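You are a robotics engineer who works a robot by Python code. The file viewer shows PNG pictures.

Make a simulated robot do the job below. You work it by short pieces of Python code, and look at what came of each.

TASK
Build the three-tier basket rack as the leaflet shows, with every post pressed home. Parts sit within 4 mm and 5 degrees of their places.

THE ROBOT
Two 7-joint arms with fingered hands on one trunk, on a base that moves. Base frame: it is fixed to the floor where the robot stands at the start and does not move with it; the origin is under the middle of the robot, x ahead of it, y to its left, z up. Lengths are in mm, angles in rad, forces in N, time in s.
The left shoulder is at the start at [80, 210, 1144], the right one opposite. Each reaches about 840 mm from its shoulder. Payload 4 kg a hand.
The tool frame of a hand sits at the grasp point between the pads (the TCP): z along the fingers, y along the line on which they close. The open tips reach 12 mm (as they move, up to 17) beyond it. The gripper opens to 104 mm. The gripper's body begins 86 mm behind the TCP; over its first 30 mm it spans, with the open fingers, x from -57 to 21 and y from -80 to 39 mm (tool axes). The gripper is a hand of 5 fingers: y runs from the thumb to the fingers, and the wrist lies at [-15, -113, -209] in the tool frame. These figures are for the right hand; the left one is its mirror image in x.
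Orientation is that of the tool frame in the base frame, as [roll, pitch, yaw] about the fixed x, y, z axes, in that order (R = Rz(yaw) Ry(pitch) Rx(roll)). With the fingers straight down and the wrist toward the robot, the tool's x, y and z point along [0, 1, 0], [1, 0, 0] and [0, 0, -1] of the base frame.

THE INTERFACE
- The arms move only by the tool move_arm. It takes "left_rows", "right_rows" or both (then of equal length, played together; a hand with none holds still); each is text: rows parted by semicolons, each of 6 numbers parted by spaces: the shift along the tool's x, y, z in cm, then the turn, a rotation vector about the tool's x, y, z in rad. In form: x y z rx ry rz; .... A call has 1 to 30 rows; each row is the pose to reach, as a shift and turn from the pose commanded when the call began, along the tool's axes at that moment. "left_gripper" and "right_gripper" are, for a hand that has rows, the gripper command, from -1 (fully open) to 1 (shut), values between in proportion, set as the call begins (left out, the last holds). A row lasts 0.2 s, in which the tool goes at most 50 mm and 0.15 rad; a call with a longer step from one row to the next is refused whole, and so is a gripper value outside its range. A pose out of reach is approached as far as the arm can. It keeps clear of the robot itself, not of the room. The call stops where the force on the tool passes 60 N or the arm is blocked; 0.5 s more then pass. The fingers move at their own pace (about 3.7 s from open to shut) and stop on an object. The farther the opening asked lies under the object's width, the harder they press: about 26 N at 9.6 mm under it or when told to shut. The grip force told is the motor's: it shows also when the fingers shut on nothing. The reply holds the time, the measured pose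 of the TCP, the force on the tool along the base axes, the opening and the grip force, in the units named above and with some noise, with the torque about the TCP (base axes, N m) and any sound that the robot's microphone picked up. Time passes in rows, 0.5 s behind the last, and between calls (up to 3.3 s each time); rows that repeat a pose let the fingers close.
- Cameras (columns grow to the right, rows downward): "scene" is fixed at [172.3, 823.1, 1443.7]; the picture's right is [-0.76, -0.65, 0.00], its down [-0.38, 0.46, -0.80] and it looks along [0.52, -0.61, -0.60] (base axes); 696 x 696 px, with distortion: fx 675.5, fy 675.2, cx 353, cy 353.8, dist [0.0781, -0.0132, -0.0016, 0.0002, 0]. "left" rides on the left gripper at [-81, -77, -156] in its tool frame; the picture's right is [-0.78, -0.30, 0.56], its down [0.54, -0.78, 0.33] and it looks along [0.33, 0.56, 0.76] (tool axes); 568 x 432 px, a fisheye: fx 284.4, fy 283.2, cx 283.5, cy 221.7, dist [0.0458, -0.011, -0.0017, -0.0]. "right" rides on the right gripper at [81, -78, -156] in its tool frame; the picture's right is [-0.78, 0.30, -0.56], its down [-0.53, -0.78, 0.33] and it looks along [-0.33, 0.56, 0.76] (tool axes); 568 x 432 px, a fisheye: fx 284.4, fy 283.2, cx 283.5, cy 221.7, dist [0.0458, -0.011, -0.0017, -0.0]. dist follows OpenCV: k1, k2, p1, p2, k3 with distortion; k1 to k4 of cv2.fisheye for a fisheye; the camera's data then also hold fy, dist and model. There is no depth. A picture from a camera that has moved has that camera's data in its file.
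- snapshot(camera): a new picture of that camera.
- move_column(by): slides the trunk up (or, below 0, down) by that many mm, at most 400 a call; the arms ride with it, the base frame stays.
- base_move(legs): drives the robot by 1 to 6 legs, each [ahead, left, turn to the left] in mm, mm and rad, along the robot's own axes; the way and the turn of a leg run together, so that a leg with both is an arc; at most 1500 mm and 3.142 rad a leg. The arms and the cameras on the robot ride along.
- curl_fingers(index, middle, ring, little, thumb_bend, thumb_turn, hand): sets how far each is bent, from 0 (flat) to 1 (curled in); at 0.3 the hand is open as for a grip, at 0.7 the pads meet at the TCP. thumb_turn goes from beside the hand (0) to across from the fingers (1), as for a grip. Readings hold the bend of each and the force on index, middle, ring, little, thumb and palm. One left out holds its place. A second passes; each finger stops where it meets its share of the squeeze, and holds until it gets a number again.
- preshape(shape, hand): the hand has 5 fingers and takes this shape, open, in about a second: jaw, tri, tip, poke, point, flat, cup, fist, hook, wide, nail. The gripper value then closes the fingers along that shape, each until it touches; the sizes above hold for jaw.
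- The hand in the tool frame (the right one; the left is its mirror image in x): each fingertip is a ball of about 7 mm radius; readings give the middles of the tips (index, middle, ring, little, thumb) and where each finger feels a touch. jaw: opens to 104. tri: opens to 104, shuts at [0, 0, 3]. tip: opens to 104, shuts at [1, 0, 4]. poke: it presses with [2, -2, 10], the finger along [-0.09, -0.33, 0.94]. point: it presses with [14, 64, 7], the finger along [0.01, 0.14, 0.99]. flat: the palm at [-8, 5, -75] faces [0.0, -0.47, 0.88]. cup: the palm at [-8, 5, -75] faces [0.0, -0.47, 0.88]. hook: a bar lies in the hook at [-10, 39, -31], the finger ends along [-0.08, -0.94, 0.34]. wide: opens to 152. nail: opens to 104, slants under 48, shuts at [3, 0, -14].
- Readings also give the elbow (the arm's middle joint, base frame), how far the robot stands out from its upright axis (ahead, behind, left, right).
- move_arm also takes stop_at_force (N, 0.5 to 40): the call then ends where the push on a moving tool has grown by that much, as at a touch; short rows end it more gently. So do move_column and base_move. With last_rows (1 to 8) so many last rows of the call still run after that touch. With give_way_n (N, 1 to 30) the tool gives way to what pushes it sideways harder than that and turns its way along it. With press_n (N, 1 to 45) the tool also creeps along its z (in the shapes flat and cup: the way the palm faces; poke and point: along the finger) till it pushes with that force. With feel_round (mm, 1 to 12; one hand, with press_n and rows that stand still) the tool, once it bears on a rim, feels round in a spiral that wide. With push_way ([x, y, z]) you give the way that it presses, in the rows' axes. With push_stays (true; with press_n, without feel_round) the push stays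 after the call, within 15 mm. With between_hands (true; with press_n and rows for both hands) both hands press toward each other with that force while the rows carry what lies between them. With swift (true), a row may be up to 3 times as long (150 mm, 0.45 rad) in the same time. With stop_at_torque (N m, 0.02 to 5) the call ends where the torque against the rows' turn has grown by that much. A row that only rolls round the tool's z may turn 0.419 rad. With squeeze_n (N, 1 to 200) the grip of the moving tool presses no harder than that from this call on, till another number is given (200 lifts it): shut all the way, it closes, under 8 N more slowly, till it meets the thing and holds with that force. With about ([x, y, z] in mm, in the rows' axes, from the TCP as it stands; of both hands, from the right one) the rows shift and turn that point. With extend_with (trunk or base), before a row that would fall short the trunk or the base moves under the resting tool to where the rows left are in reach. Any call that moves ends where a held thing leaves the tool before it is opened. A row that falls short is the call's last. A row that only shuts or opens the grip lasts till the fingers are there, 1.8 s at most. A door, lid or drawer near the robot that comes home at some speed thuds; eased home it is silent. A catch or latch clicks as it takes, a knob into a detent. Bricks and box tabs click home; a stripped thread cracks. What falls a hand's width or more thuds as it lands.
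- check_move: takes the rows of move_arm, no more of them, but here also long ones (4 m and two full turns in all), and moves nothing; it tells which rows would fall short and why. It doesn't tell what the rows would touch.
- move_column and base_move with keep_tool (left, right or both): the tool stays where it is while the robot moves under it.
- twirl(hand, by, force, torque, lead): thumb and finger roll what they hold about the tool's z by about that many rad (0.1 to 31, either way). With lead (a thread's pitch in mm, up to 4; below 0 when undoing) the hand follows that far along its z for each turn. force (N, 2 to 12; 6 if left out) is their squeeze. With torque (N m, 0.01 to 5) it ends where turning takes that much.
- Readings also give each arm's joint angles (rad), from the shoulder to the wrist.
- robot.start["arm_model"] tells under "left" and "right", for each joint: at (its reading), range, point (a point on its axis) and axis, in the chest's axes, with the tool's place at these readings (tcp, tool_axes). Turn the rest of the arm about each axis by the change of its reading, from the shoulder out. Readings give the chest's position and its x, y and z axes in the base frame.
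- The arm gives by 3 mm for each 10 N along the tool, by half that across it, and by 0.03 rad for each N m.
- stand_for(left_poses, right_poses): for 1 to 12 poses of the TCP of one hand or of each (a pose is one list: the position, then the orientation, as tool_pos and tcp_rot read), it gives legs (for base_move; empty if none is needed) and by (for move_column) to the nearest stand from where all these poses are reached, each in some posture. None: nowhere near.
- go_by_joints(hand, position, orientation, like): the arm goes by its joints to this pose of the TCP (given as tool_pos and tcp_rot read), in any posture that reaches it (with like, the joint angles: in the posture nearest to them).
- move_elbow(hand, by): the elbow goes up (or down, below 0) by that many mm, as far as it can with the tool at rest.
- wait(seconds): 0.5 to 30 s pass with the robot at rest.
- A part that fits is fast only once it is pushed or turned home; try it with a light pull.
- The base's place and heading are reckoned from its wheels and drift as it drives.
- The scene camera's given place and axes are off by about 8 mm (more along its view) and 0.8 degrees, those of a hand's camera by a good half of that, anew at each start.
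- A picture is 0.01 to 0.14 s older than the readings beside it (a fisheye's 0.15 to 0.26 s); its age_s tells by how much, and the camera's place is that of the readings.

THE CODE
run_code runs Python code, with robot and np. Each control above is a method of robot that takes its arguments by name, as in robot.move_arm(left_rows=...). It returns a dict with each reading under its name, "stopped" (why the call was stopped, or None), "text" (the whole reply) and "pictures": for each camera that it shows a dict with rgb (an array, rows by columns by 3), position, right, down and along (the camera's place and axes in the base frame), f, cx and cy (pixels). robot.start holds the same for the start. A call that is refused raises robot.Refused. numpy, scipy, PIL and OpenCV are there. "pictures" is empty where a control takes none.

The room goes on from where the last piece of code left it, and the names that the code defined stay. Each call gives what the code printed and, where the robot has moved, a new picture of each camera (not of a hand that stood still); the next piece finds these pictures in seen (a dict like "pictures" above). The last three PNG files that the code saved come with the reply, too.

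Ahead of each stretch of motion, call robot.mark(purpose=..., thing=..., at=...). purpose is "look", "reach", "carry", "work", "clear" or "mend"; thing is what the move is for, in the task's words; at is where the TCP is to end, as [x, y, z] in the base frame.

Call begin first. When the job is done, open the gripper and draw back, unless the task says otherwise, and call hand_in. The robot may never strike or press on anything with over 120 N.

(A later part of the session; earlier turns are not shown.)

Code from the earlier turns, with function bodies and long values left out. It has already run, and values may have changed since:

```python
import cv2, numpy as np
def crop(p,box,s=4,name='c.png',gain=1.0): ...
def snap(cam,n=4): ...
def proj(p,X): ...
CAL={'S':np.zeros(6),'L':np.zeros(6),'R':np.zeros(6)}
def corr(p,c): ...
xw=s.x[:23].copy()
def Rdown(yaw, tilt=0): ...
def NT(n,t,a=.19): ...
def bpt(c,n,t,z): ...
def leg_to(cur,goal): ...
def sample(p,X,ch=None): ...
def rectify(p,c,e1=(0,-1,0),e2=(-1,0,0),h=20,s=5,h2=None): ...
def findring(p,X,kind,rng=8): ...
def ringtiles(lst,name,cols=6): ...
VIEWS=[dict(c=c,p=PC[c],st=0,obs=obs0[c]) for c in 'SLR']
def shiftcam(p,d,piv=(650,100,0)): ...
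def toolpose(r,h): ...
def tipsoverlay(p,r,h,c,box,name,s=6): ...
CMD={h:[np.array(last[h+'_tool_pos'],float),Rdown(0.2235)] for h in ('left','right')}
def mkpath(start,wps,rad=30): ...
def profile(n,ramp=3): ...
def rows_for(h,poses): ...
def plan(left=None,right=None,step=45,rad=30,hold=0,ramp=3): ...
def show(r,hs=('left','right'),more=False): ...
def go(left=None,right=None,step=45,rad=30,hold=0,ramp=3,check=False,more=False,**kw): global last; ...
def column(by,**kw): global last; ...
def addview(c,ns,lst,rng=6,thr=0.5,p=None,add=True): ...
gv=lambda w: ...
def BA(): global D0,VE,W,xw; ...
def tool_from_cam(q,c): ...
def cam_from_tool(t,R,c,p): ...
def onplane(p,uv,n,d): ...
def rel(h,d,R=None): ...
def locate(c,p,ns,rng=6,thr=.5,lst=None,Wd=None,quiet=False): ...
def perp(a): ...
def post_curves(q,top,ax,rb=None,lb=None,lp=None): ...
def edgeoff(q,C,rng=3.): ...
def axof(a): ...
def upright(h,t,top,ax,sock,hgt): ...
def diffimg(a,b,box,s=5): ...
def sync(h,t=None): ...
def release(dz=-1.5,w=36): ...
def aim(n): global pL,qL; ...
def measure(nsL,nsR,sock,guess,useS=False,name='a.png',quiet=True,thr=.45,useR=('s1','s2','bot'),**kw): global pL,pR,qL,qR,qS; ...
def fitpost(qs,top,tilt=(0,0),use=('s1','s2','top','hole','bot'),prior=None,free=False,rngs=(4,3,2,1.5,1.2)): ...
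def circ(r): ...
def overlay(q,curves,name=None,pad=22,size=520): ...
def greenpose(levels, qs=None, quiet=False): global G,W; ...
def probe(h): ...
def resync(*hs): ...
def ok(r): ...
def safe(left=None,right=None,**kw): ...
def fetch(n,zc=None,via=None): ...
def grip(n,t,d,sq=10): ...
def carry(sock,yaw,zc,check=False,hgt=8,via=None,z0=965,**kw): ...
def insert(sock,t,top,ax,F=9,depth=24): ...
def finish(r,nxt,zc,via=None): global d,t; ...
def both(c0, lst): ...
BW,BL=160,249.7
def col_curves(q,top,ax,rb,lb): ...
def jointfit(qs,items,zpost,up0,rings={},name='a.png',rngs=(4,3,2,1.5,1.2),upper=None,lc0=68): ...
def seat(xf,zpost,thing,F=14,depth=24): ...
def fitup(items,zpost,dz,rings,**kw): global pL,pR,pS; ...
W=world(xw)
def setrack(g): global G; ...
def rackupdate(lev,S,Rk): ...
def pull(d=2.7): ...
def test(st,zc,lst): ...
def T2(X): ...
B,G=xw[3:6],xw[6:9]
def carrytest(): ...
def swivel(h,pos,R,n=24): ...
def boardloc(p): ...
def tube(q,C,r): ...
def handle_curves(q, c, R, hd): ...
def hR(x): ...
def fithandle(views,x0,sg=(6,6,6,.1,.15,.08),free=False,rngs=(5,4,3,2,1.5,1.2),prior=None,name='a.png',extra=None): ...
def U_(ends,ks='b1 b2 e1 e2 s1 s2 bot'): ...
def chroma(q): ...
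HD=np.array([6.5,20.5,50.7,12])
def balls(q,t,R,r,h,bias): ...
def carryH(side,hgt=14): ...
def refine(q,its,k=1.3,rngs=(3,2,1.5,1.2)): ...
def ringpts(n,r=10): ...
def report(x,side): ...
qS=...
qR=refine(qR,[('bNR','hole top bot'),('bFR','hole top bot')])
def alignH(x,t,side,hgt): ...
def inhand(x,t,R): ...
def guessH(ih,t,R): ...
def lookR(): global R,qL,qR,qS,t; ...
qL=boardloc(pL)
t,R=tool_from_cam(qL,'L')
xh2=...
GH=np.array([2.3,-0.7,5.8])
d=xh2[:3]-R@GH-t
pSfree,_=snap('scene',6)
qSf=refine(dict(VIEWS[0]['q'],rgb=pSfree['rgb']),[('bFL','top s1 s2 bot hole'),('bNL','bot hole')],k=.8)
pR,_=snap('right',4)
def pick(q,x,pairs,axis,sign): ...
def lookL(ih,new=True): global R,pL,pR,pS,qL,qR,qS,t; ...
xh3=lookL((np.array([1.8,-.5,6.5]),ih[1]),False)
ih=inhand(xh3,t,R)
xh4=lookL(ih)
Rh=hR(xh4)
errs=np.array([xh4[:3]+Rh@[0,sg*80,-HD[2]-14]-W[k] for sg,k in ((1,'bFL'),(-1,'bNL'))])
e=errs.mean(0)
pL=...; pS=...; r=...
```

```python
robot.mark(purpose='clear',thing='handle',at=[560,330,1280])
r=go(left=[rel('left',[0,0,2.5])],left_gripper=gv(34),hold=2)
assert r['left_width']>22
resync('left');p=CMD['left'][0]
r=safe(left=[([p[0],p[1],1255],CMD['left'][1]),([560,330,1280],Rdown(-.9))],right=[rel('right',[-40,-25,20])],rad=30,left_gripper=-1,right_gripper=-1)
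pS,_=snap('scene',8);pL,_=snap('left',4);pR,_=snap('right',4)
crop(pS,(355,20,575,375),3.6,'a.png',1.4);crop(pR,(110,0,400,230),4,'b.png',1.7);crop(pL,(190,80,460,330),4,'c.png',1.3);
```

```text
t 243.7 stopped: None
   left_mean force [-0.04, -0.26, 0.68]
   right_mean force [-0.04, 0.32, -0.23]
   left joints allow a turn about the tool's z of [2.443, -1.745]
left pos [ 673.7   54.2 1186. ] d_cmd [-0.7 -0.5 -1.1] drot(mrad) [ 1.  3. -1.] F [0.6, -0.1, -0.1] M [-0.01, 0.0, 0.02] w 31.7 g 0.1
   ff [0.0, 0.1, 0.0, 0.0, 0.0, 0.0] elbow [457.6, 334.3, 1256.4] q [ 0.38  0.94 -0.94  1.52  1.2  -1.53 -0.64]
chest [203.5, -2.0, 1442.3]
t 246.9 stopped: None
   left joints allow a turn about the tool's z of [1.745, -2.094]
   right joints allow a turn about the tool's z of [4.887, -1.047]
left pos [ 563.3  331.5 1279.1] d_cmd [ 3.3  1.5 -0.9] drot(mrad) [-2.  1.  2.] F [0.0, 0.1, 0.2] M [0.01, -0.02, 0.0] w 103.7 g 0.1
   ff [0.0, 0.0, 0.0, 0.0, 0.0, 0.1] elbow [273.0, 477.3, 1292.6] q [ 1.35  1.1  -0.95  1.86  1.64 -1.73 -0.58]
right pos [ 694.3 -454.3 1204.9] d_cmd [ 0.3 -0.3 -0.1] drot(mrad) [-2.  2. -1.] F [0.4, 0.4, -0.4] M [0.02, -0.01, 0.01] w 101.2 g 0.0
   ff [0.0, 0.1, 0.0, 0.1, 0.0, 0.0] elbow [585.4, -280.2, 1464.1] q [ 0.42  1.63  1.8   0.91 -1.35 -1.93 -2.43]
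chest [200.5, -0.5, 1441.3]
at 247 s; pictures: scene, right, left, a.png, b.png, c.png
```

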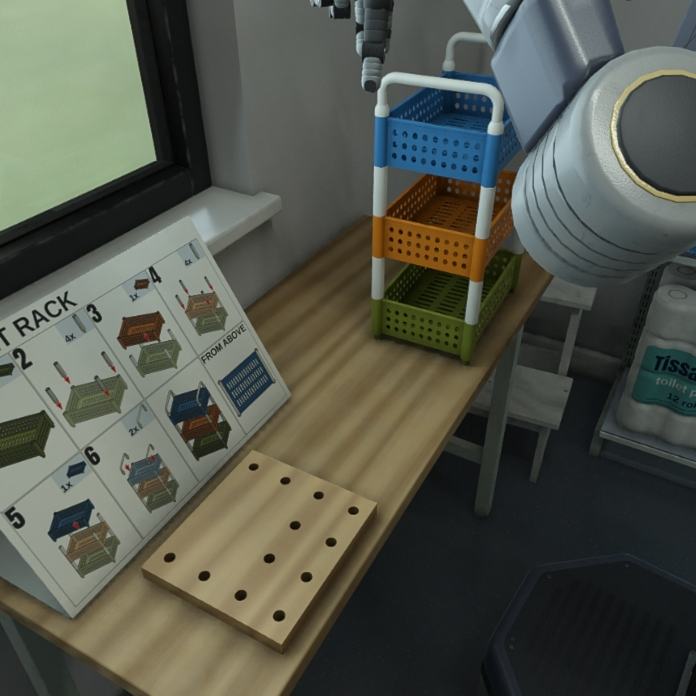

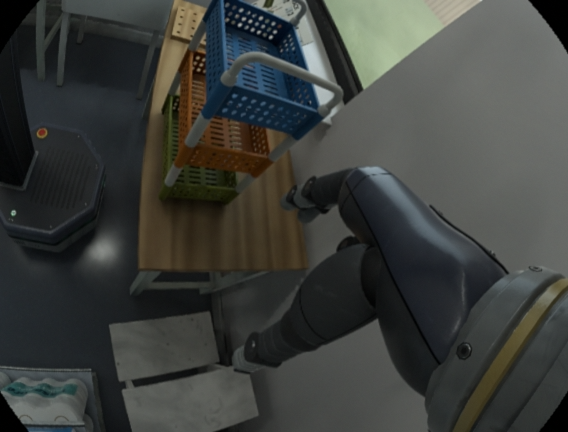

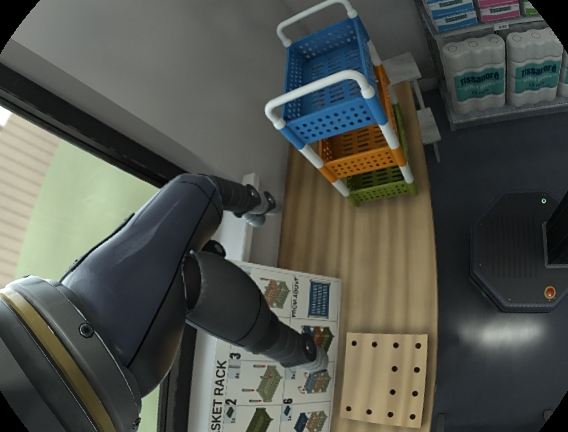

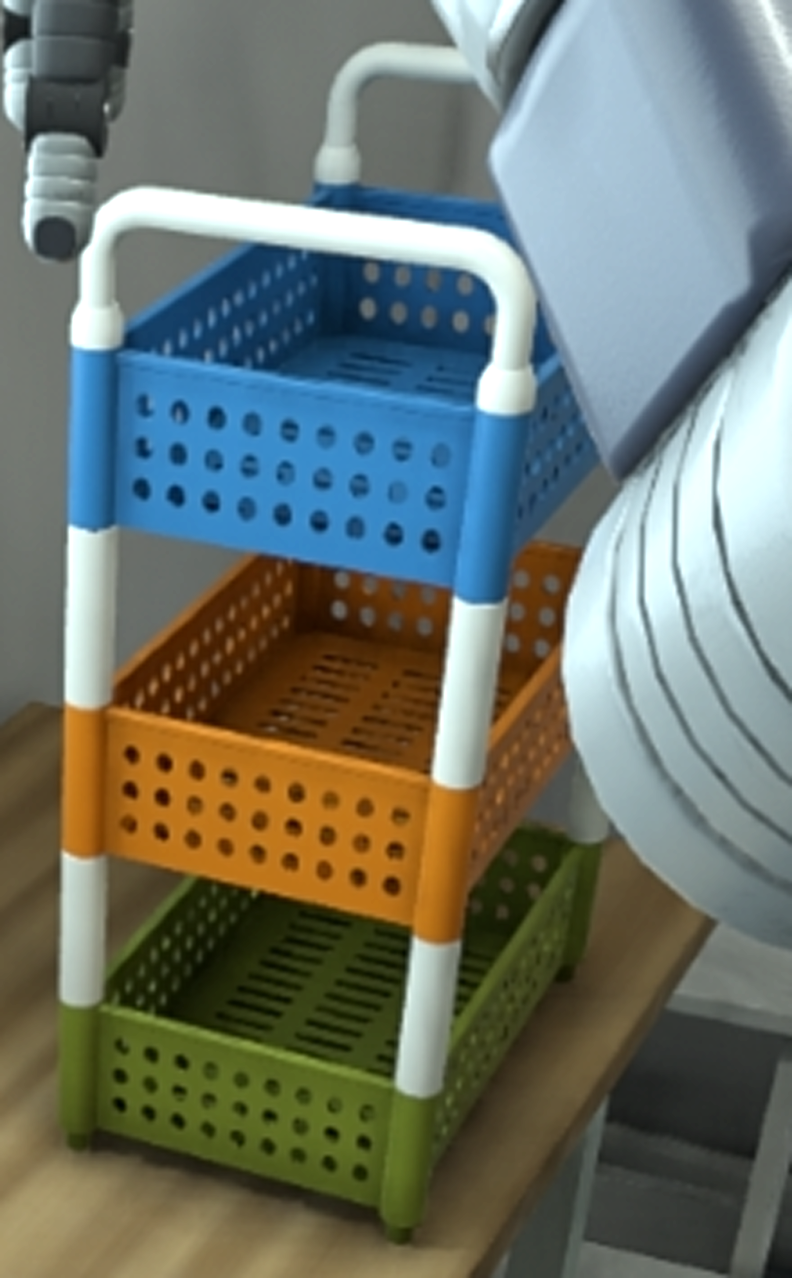

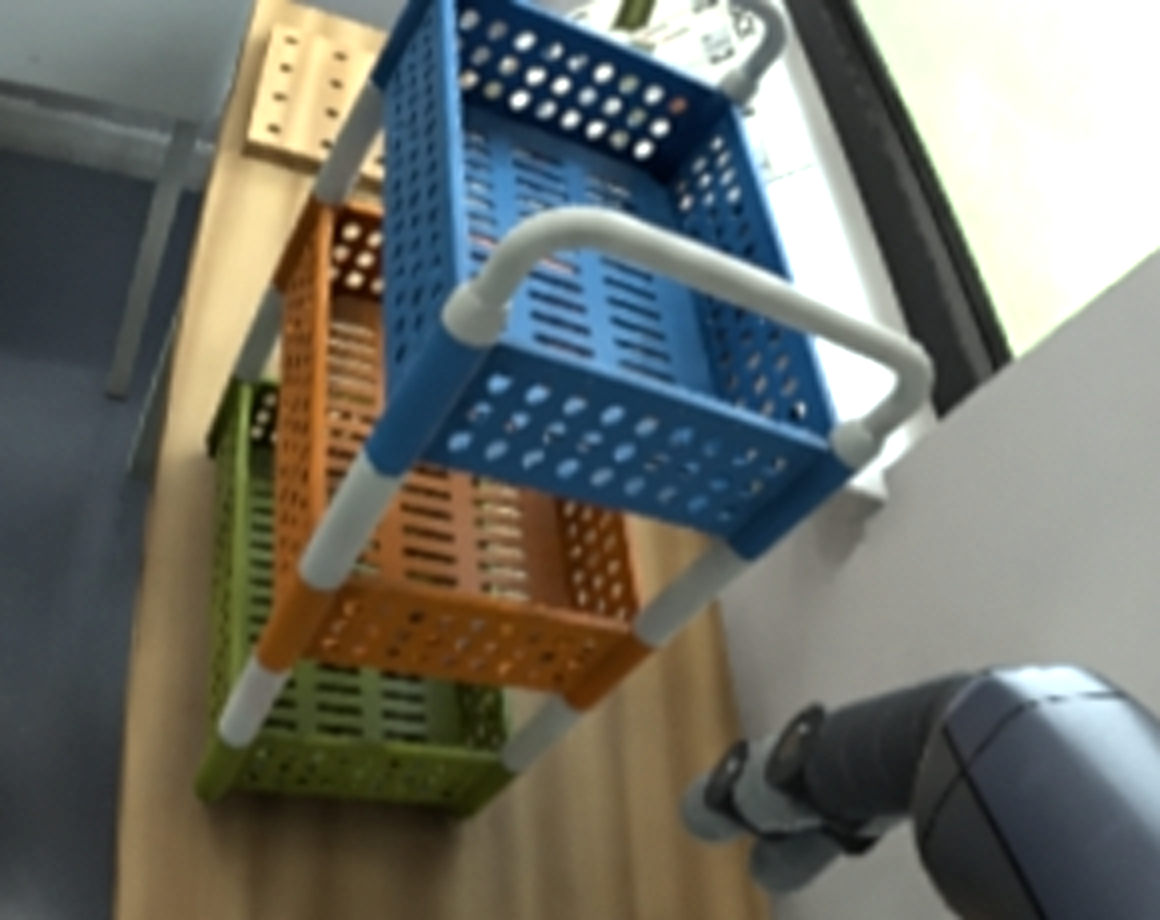

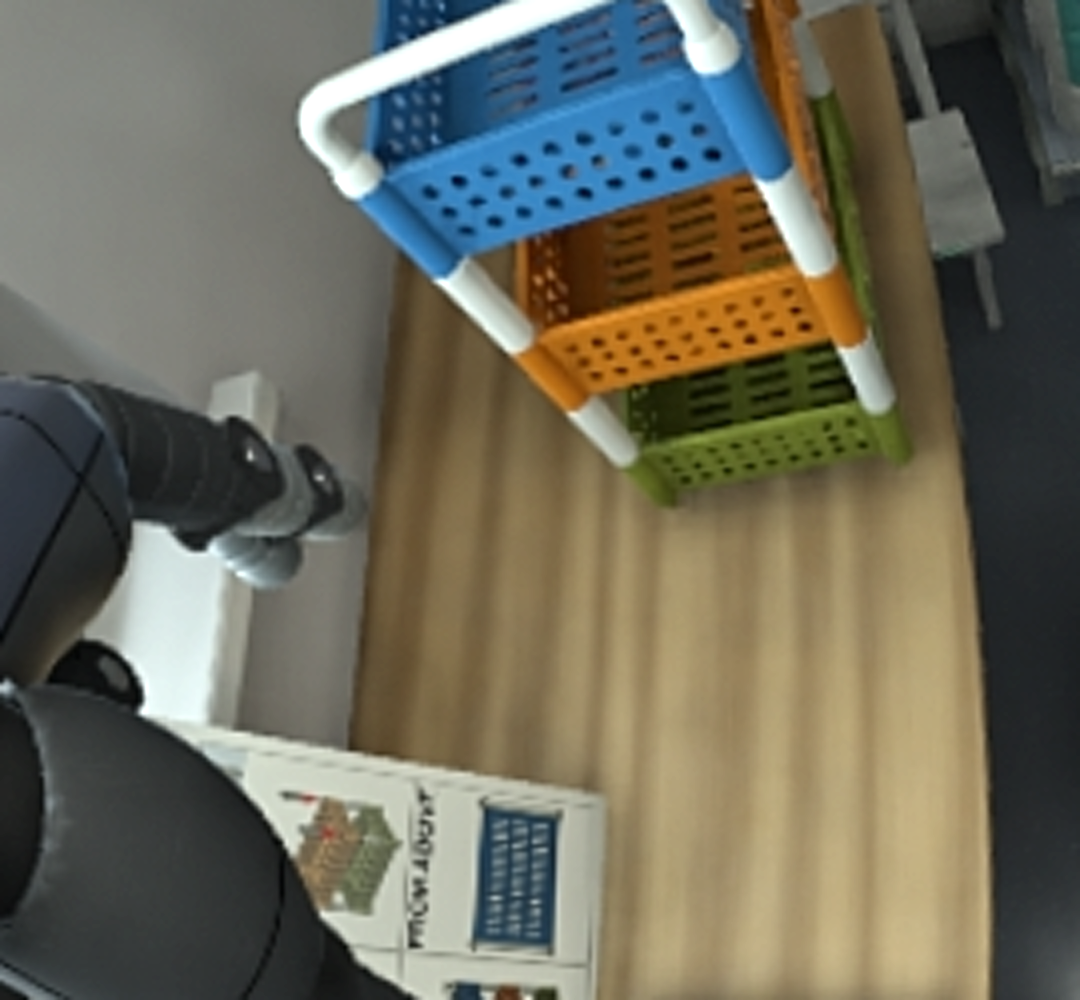

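```python
qS=dict(qSf,rgb=pS['rgb']);qS.pop('spl',None)
qL=refine(corr(pL,CAL['L']),[('bNL','bot s1 s2'),('bFL','bot'),('oNL','bot'),('oFL','bot')])
qR=refine(corr(pR,CAL['R']),[('bNR','bot'),('bFR','bot'),('oNR','bot'),('oFR','bot')],rngs=(4,3,2,1.5))
for side,views,nm in ((1,[(qL,U_('+-')),(qS,U_('+-'))],'a.png'),(-1,[(qL,U_('+')),(qR,U_('+-')),(qS,U_('+','e1 e2 s1 s2 bot'))],'b.png')):
    x=fithandle(views,np.r_[bpt(G,0,side*BL/2,xw[2]+290+HD[2]),0,0,G[2]-np.pi/2],rngs=(3,2,1.5,1.2),name=nm)
    print('side',side,'bar offset',x[:3]-bpt(G,0,side*BL/2,xw[2]+290+HD[2]),'lean deg',np.degrees(x[3:5]),'yaw deg',np.degrees(x[5]-G[2]+np.pi/2).round(2))
```

```text
refine [ 0.6  0.6  0.7 -2.9  3.5 -0.4]
refine [ 0.6  0.9  0.6 -1.4  2.7 -0.3]
side 1 bar offset [-0.47  1.49 -0.38] lean deg [-0.01 -1.46] yaw deg -0.43
side -1 bar offset [-1.17 -1.08 -0.6 ] lean deg [-0.37 -1.41] yaw deg -0.29
at 247 s; pictures: a.png, b.png
```

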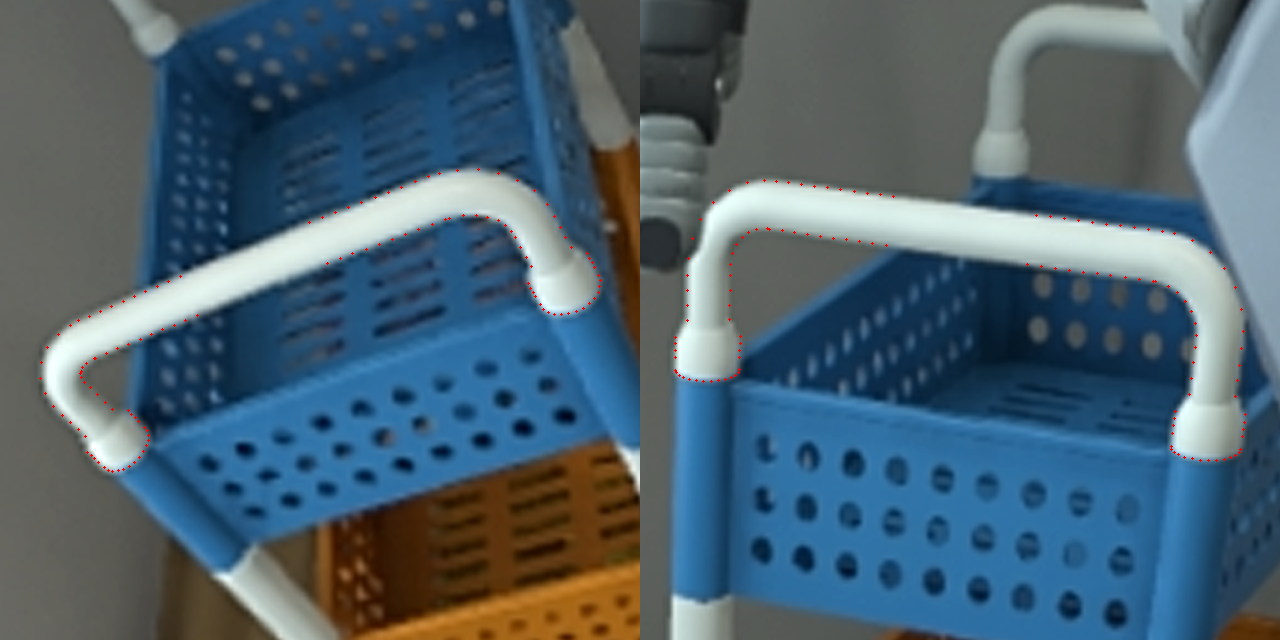

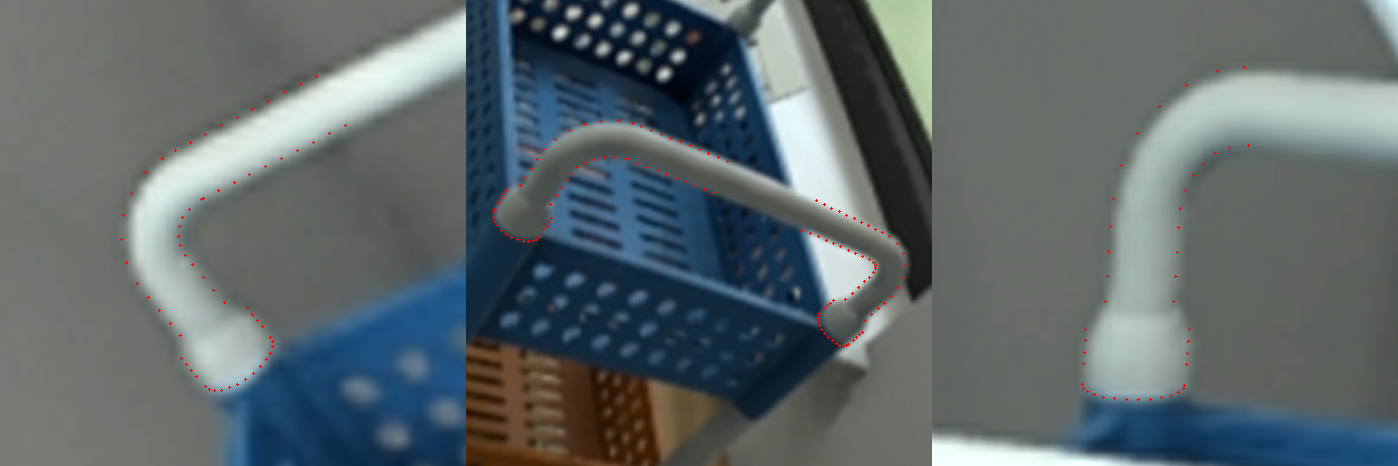

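Request:
hand_in()

```text
Handed in.
```

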